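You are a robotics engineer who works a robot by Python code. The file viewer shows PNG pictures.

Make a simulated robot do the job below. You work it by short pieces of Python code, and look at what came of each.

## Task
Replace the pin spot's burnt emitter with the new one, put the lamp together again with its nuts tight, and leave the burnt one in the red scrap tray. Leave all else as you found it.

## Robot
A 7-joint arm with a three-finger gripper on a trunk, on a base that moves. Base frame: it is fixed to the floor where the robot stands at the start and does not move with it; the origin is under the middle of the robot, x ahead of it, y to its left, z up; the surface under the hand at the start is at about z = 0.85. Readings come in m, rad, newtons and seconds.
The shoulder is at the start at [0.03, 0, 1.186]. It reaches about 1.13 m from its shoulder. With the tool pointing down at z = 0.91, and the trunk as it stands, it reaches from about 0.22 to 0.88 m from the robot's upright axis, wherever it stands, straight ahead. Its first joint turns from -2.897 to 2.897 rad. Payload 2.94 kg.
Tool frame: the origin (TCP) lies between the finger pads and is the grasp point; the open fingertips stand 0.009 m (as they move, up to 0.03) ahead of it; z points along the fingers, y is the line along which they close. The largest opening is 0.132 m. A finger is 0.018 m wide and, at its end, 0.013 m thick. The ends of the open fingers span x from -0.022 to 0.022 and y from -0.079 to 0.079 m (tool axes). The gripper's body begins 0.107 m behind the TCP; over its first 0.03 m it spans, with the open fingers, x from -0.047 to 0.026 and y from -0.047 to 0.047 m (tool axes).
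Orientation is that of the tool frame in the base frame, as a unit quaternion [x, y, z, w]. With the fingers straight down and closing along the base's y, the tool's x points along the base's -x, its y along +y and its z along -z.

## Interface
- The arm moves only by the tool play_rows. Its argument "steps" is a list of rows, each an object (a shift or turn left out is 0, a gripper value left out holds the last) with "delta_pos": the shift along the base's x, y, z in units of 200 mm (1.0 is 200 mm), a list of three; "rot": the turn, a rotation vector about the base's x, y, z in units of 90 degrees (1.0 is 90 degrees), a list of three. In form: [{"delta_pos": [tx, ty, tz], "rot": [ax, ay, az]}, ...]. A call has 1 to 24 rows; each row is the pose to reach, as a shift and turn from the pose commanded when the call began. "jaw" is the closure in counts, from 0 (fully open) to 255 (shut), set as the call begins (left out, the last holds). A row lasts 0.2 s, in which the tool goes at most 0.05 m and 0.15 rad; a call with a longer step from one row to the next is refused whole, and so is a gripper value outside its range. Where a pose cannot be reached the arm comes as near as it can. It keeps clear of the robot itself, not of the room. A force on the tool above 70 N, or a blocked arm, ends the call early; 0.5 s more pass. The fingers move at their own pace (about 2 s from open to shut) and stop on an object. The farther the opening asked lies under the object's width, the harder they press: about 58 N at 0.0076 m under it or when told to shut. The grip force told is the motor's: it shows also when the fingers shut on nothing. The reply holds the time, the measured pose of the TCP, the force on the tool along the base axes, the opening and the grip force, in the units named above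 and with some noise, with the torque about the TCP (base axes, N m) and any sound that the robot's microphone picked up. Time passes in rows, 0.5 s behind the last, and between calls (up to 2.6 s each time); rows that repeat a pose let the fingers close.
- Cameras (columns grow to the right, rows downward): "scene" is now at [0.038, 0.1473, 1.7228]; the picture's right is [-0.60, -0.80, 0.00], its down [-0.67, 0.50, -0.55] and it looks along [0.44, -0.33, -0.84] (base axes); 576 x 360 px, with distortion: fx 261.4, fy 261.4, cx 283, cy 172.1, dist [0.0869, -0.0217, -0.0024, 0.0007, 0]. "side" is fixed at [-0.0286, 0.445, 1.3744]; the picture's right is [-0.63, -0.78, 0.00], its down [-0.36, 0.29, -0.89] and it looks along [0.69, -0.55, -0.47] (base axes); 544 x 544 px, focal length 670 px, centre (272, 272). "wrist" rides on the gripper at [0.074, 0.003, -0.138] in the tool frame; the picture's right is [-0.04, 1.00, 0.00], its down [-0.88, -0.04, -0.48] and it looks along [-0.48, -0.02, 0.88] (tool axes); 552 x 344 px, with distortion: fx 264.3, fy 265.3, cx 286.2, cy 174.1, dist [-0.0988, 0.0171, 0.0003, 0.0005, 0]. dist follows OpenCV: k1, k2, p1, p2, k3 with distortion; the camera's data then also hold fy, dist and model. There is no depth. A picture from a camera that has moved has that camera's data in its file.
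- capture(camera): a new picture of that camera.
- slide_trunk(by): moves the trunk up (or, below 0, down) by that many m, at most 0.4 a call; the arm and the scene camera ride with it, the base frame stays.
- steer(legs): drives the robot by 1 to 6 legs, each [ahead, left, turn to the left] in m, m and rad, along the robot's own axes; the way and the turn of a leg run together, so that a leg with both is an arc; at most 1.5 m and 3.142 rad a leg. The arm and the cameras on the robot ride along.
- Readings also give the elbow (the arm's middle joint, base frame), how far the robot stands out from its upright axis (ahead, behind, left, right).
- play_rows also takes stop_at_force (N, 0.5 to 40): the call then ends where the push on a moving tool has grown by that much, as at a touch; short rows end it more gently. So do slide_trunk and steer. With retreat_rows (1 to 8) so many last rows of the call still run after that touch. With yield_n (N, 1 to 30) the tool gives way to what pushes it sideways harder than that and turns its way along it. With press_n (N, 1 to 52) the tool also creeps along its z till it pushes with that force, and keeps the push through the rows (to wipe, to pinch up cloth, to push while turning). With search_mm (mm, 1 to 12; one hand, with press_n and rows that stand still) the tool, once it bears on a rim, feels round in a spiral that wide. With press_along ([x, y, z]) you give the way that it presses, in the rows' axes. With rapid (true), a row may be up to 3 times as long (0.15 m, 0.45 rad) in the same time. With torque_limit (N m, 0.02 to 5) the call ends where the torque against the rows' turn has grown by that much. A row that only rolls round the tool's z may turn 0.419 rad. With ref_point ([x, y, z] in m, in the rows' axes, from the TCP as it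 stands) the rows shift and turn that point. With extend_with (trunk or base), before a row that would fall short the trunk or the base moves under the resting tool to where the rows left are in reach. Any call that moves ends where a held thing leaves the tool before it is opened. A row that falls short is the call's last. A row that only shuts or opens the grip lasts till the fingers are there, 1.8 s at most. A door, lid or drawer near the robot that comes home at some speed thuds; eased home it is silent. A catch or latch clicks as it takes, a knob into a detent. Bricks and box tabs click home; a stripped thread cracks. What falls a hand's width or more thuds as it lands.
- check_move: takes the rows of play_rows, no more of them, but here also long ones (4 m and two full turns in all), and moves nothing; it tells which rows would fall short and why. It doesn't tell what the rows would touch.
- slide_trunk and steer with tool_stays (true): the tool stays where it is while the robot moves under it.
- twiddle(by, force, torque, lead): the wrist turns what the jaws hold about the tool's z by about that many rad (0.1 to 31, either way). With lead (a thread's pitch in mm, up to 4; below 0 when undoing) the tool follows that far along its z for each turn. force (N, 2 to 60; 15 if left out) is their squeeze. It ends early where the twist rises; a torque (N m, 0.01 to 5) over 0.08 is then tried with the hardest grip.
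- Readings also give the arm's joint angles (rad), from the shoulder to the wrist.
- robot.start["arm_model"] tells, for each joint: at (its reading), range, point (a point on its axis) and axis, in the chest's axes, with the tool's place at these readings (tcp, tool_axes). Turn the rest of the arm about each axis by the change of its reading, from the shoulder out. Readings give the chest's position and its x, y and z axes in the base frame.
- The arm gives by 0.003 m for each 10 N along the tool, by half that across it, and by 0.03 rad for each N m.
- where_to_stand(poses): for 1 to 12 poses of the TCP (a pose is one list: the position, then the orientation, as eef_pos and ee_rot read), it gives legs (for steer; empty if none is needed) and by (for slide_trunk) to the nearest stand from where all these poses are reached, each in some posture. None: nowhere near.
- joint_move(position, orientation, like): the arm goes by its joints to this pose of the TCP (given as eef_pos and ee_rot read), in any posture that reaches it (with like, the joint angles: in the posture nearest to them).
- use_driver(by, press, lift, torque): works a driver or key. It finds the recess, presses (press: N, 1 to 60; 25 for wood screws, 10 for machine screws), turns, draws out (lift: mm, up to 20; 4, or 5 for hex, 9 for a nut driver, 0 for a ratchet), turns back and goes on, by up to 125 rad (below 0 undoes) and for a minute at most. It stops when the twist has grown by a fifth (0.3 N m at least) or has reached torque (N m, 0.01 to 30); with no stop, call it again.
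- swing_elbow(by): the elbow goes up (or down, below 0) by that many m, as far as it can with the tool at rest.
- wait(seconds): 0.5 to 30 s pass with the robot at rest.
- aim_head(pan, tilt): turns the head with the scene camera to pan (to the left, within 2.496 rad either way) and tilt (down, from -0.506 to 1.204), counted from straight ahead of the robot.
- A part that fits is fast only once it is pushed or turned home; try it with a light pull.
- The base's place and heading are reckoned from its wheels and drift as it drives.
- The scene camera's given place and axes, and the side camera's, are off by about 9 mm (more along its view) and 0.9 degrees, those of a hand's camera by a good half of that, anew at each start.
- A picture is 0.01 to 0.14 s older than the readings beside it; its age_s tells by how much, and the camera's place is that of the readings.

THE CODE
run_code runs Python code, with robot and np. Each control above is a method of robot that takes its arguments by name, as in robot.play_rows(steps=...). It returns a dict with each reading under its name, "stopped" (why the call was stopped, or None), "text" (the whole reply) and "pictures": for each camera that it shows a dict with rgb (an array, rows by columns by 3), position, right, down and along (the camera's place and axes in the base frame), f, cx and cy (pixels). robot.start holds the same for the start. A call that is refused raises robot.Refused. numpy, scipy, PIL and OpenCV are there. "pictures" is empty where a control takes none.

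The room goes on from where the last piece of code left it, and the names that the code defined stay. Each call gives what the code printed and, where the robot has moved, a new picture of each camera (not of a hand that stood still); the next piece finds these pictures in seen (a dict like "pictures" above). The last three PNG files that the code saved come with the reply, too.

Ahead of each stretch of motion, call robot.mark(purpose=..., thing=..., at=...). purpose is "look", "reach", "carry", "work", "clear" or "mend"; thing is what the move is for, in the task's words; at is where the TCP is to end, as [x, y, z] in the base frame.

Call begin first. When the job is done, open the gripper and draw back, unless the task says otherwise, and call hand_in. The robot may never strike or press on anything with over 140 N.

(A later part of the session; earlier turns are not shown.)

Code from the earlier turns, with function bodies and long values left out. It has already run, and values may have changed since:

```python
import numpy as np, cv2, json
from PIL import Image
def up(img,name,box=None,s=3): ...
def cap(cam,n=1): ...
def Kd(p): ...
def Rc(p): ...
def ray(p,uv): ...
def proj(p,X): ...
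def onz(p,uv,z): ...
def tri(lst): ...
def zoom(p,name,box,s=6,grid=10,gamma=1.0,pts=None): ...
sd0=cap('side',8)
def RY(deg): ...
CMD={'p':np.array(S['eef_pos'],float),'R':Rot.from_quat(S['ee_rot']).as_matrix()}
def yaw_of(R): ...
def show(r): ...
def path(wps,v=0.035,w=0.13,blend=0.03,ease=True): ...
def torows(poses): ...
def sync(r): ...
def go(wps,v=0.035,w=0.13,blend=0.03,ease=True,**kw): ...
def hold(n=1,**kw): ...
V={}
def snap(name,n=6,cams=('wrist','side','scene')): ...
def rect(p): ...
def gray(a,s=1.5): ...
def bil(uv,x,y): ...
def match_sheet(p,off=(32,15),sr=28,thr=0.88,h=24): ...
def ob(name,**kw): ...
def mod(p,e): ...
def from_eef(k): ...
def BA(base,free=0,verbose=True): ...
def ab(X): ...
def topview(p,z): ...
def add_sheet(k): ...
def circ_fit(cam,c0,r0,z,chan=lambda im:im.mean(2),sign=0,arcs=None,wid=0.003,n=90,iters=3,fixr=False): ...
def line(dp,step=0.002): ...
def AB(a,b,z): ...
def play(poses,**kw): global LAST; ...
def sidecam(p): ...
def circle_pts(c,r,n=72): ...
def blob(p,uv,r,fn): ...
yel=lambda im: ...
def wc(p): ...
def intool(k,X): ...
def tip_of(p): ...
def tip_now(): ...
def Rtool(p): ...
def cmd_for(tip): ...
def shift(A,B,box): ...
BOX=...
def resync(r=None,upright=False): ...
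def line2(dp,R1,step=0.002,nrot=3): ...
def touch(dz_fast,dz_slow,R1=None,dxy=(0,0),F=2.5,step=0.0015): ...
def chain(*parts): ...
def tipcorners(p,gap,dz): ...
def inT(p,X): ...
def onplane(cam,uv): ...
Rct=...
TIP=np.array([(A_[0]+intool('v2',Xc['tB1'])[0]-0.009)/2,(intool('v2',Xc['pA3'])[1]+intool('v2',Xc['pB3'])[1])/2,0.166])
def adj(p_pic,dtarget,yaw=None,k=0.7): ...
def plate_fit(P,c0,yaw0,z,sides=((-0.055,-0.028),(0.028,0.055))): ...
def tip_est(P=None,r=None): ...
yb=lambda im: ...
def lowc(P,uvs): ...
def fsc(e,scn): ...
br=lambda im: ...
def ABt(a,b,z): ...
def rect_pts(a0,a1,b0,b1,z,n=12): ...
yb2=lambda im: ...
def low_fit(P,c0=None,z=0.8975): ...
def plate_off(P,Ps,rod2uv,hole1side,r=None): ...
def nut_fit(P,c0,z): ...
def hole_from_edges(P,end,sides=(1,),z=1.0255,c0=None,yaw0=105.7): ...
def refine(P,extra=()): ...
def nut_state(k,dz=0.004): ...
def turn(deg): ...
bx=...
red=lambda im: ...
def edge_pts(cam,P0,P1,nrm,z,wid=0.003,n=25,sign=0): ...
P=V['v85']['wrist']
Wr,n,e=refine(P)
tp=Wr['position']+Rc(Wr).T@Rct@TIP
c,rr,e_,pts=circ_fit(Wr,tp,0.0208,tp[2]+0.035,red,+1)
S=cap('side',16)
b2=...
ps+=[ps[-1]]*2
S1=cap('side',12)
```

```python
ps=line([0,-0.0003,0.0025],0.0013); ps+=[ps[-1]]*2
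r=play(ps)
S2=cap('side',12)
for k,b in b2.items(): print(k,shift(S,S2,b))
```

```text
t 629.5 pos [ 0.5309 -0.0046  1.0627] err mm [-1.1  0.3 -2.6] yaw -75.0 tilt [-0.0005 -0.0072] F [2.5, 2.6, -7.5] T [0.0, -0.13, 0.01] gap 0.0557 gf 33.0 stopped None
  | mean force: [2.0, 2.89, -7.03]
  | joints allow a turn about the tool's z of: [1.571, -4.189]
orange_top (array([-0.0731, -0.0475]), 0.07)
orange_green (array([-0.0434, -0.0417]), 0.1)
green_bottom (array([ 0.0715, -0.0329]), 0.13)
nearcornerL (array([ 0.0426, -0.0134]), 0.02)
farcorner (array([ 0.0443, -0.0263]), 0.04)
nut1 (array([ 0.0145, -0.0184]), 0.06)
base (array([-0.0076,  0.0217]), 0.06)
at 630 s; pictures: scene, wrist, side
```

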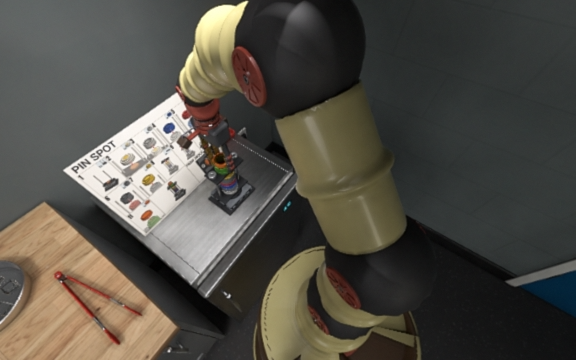

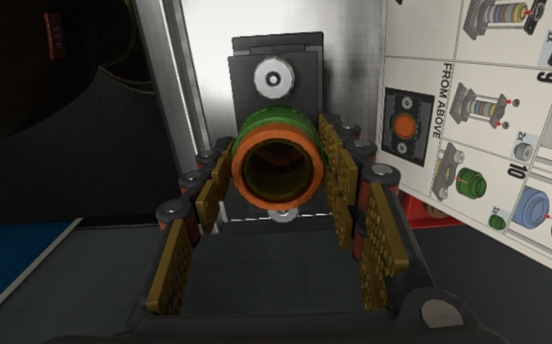

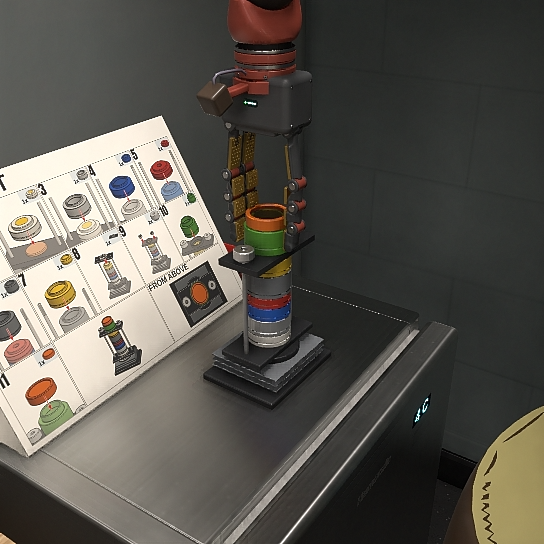

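```python
robot.mark(purpose='clear',thing='pin spot',at=[0.45,-0.005,1.20])
ps=line([0,0,-0.0022],0.0025); ps+=[ps[-1]]*2
r=play(ps,jaw=112)
if r['finger_gap']>0.066:
    p=CMD['p'].copy()
    r=go([(np.array([p[0],p[1],1.15]),None),(np.array([0.45,p[1],1.20]),None)],v=0.03,blend=0.03,jaw=0)
snap('v86',16)
S=V['v86']['side']
for k,b in {**b2,'nut2':(288,213,304,232),'baseL':BOX['baseL'],'baseR':BOX['baseR']}.items(): print(k,shift(sd0,S,b))
Image.fromarray(np.hstack([zoom(sd0,None,(190,185,345,420),s=4,gamma=.75),zoom(S,None,(190,185,345,420),s=4,gamma=.75)])).save('s.png')
Image.fromarray(np.hstack([sd0['rgb'].astype(np.uint8),S['rgb'].astype(np.uint8)])).save('all.png')
```

```text
t 630.5 pos [ 0.5311 -0.0069  1.0629] err mm [-0.9 -2.  -0.2] yaw -75.0 tilt [-0.0033 -0.0076] F [-0.1, 0.2, -0.2] T [-0.01, 0.0, 0.04] gap 0.0742 gf 0.0 stopped None
  | mean force: [0.42, 0.54, -0.37]
  | joints allow a turn about the tool's z of: [1.571, -4.189]
t 632.7 pos [ 0.4471 -0.0062  1.1988] err mm [-2.9 -1.3 -1.2] yaw -75.0 tilt [ 0.0051 -0.0065] F [-0.2, -1.2, 0.6] T [-0.02, -0.01, 0.01] gap 0.1318 gf 0.0 stopped None
  | joints allow a turn about the tool's z of: [1.571, -4.189]
orange_top (array([-0.5369,  0.3662]), 0.24)
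orange_green (array([-1.5556,  0.5947]), 0.67)
green_bottom (array([-0.9683,  0.4192]), 0.58)
nearcornerL (array([-0.1247,  0.547 ]), 0.07)
farcorner (array([-0.3367,  0.0449]), 0.51)
nut1 (array([-0.6812,  0.6303]), 0.44)
base (array([-0.3857,  0.1395]), 0.26)
nut2 (array([-0.0068, -0.0469]), 0.31)
baseL (array([-0.276 ,  0.0734]), 0.09)
baseR (array([-0.2351,  0.096 ]), 0.11)
at 633 s; pictures: scene, wrist, side, s.png, all.png
```

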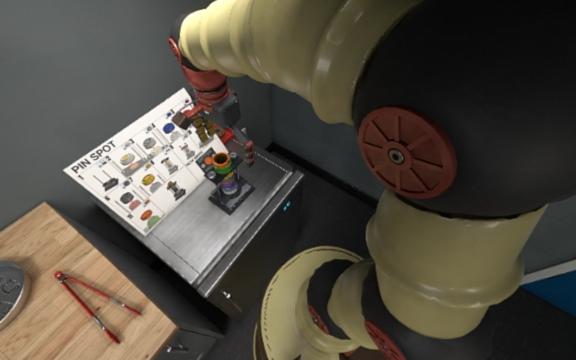

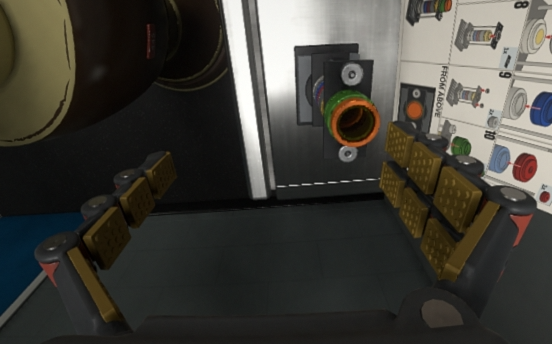

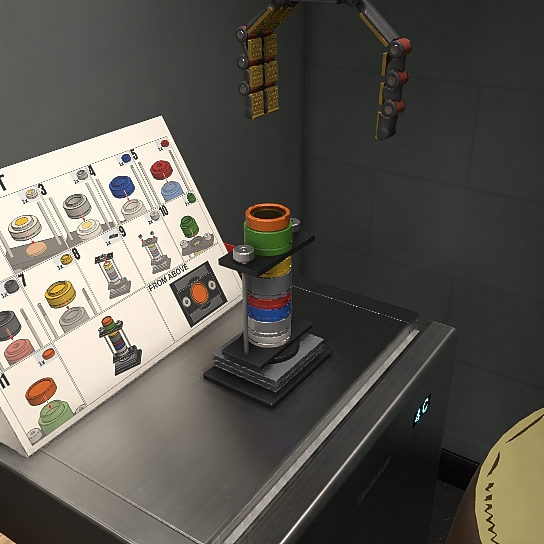

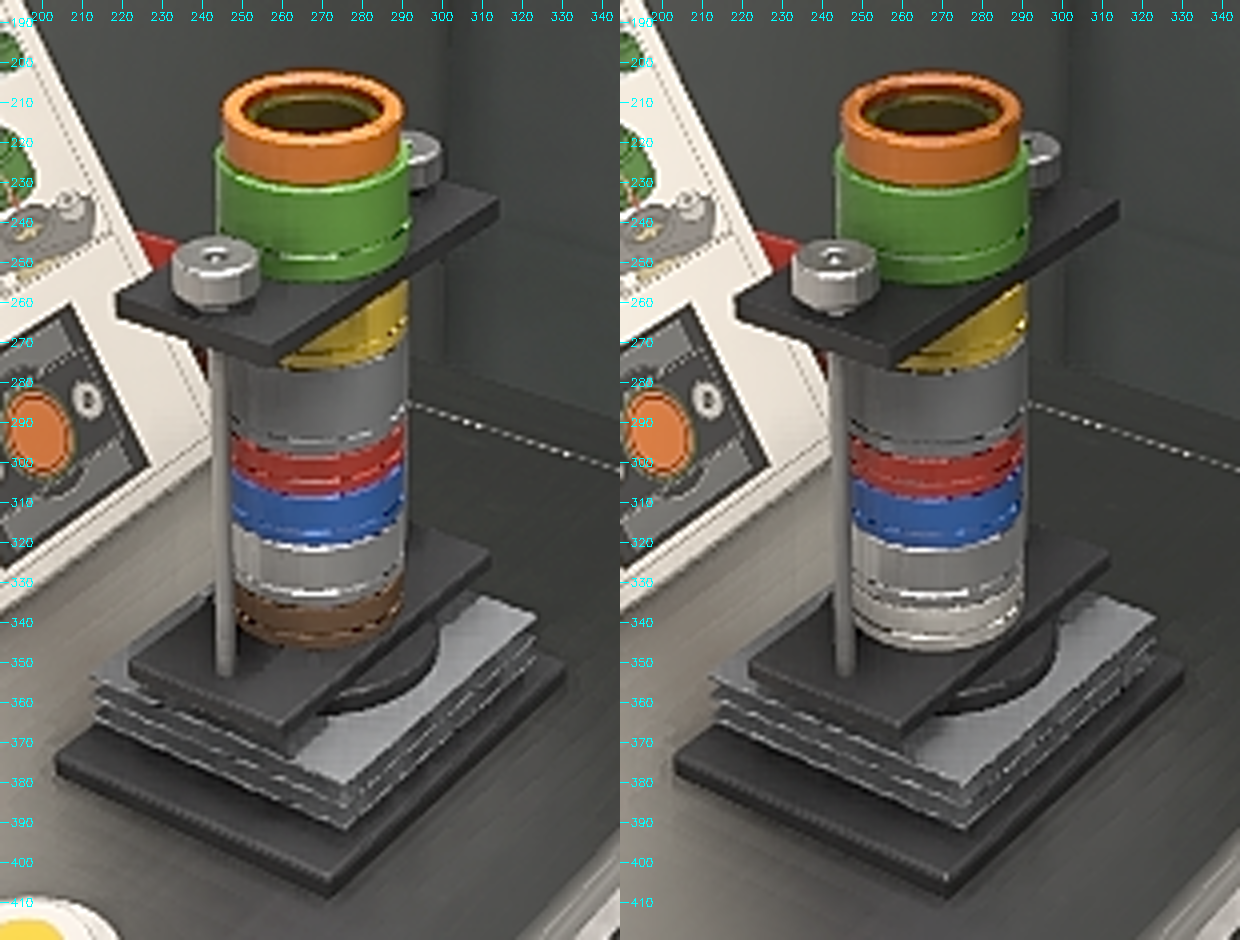

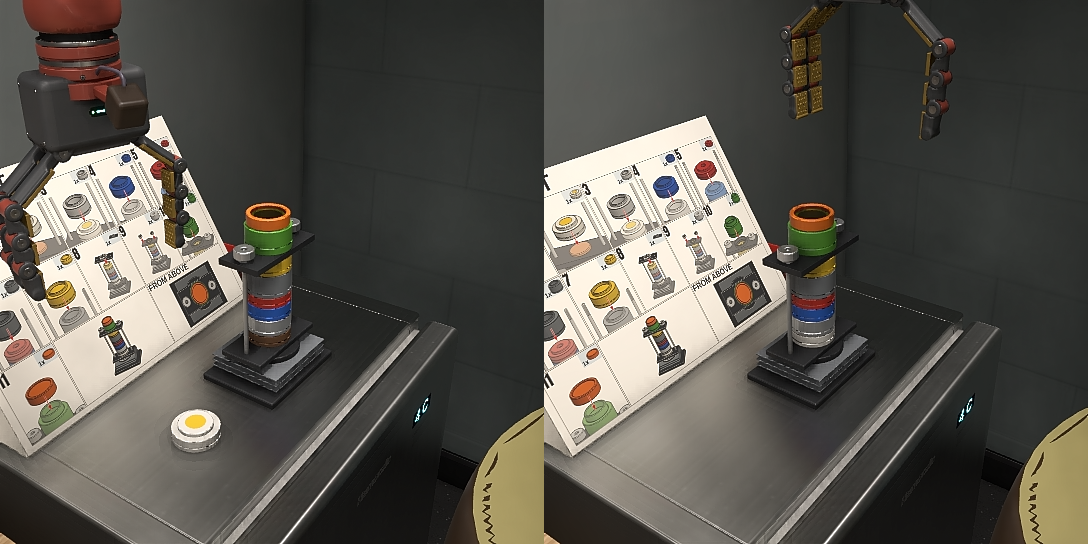

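```python
zoom(V['v81']['wrist'],'tray.png',(110,160,250,280),s=6,gamma=0.7)
zoom(V['v86']['side'],'sheet.png',(0,110,250,460),s=4,grid=0)
sc0=robot.start['pictures']['scene']; sc1=V['v86']['scene']
Image.fromarray(np.hstack([zoom(sc0,None,(50,70,320,310),s=3,grid=0,gamma=.8),zoom(sc1,None,(50,70,320,310),s=3,grid=0,gamma=.8)])).save('sc.png')
print([k for k in V])
```

```text
['v0', 'v1', 'v2', 'v3', 'v4', 'v5', 'v6', 'v7', 'v8', 'v9', 'v10', 'v11', 'v12', 'v13', 'v14', 'v15', 'v16', 'v17', 'v18', 'v19', 'v20', 'v21', 'v22', 'v23', 'v24', 'v25', 'v26', 'v27', 'v28', 'v29', 'v30', 'v31', 'v32', 'v33', 'v34', 'v35', 'v36', 'v37', 'v38', 'v39', 'v40', 'v41', 'v42', 'v43', 'v44', 'v45', 'v46', 'v47', 'v48', 'v49', 'v50', 'v51', 'v52', 'v53', 'v54', 'v55', 'v56', 'v57', 'v58', 'v59', 'v60', 'v61', 'v62', 'v63', 'v64', 'v65', 'v66', 'v67', 'v68', 'v69', 'v70', 'v71', 'v72', 'v73', 'v74', 'v75', 'v76', 'v77', 'v78', 'v79', 'v80', 'v81', 'v82', 'v83', 'v84', 'v85', 'v86']
at 633 s; pictures: tray.png, sheet.png, sc.png
```

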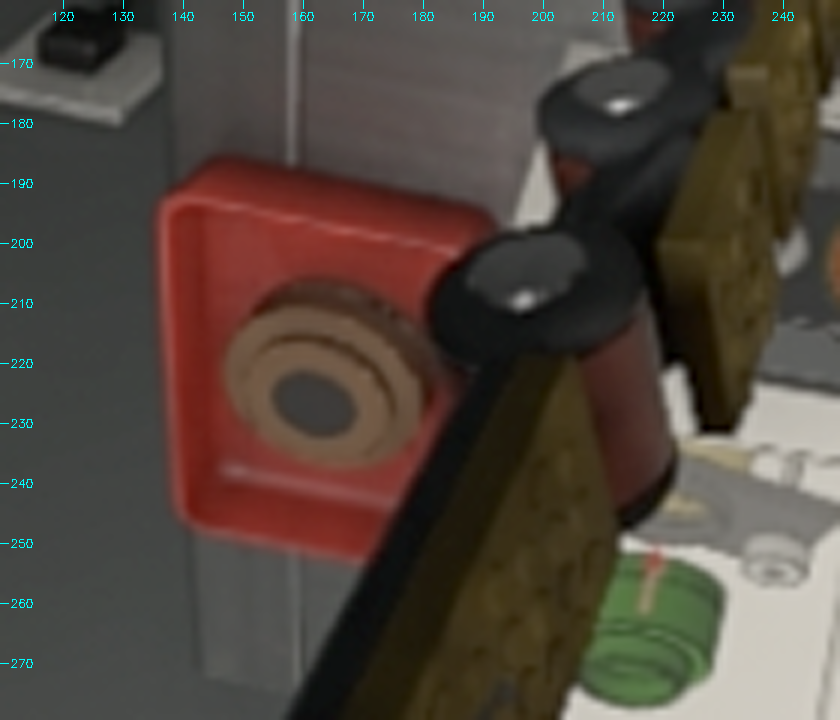

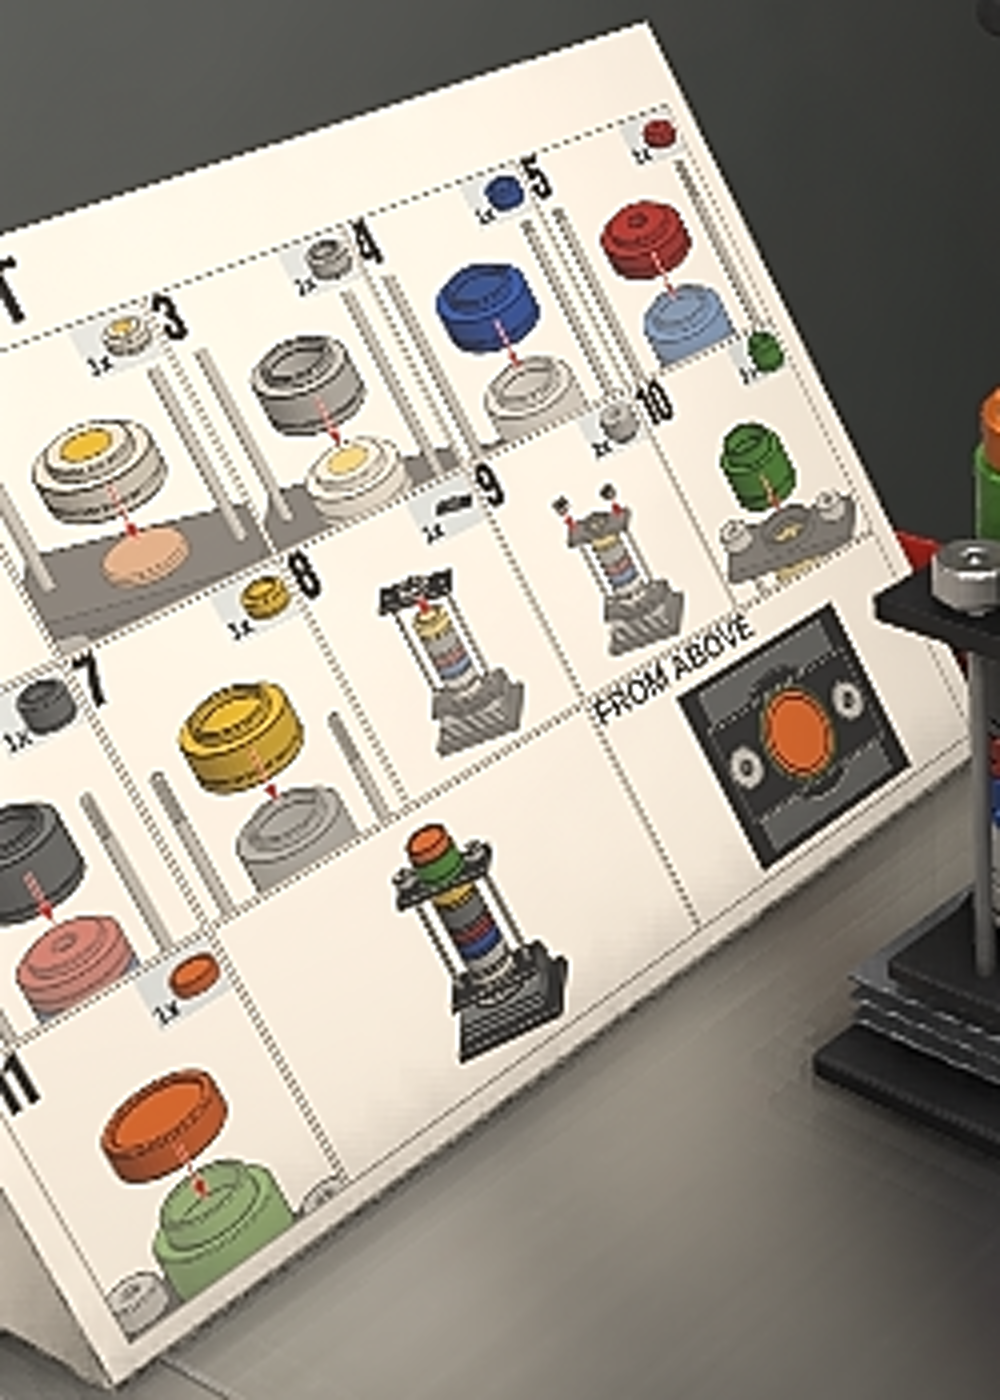

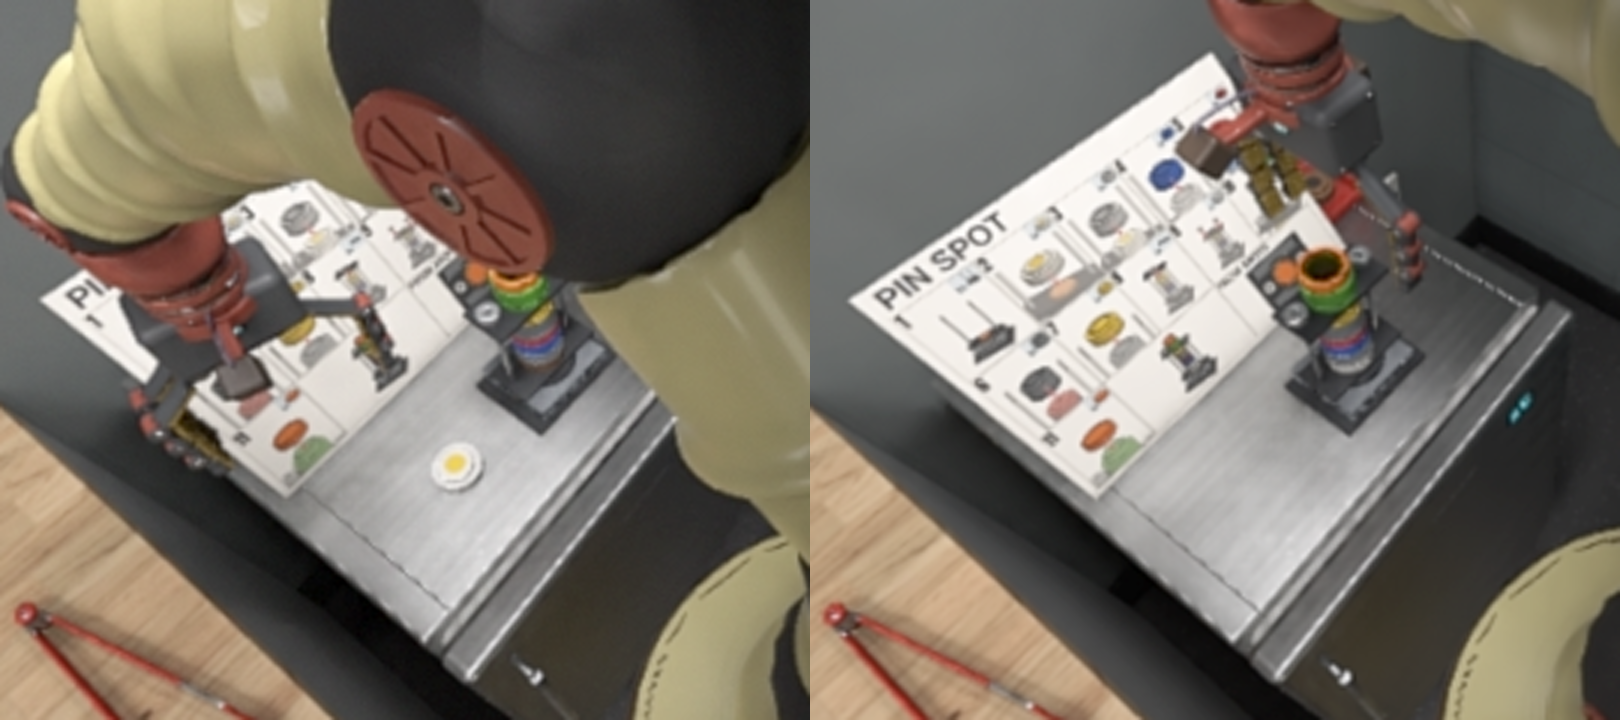

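Request:
hand_in()

```text
Handed in.
```

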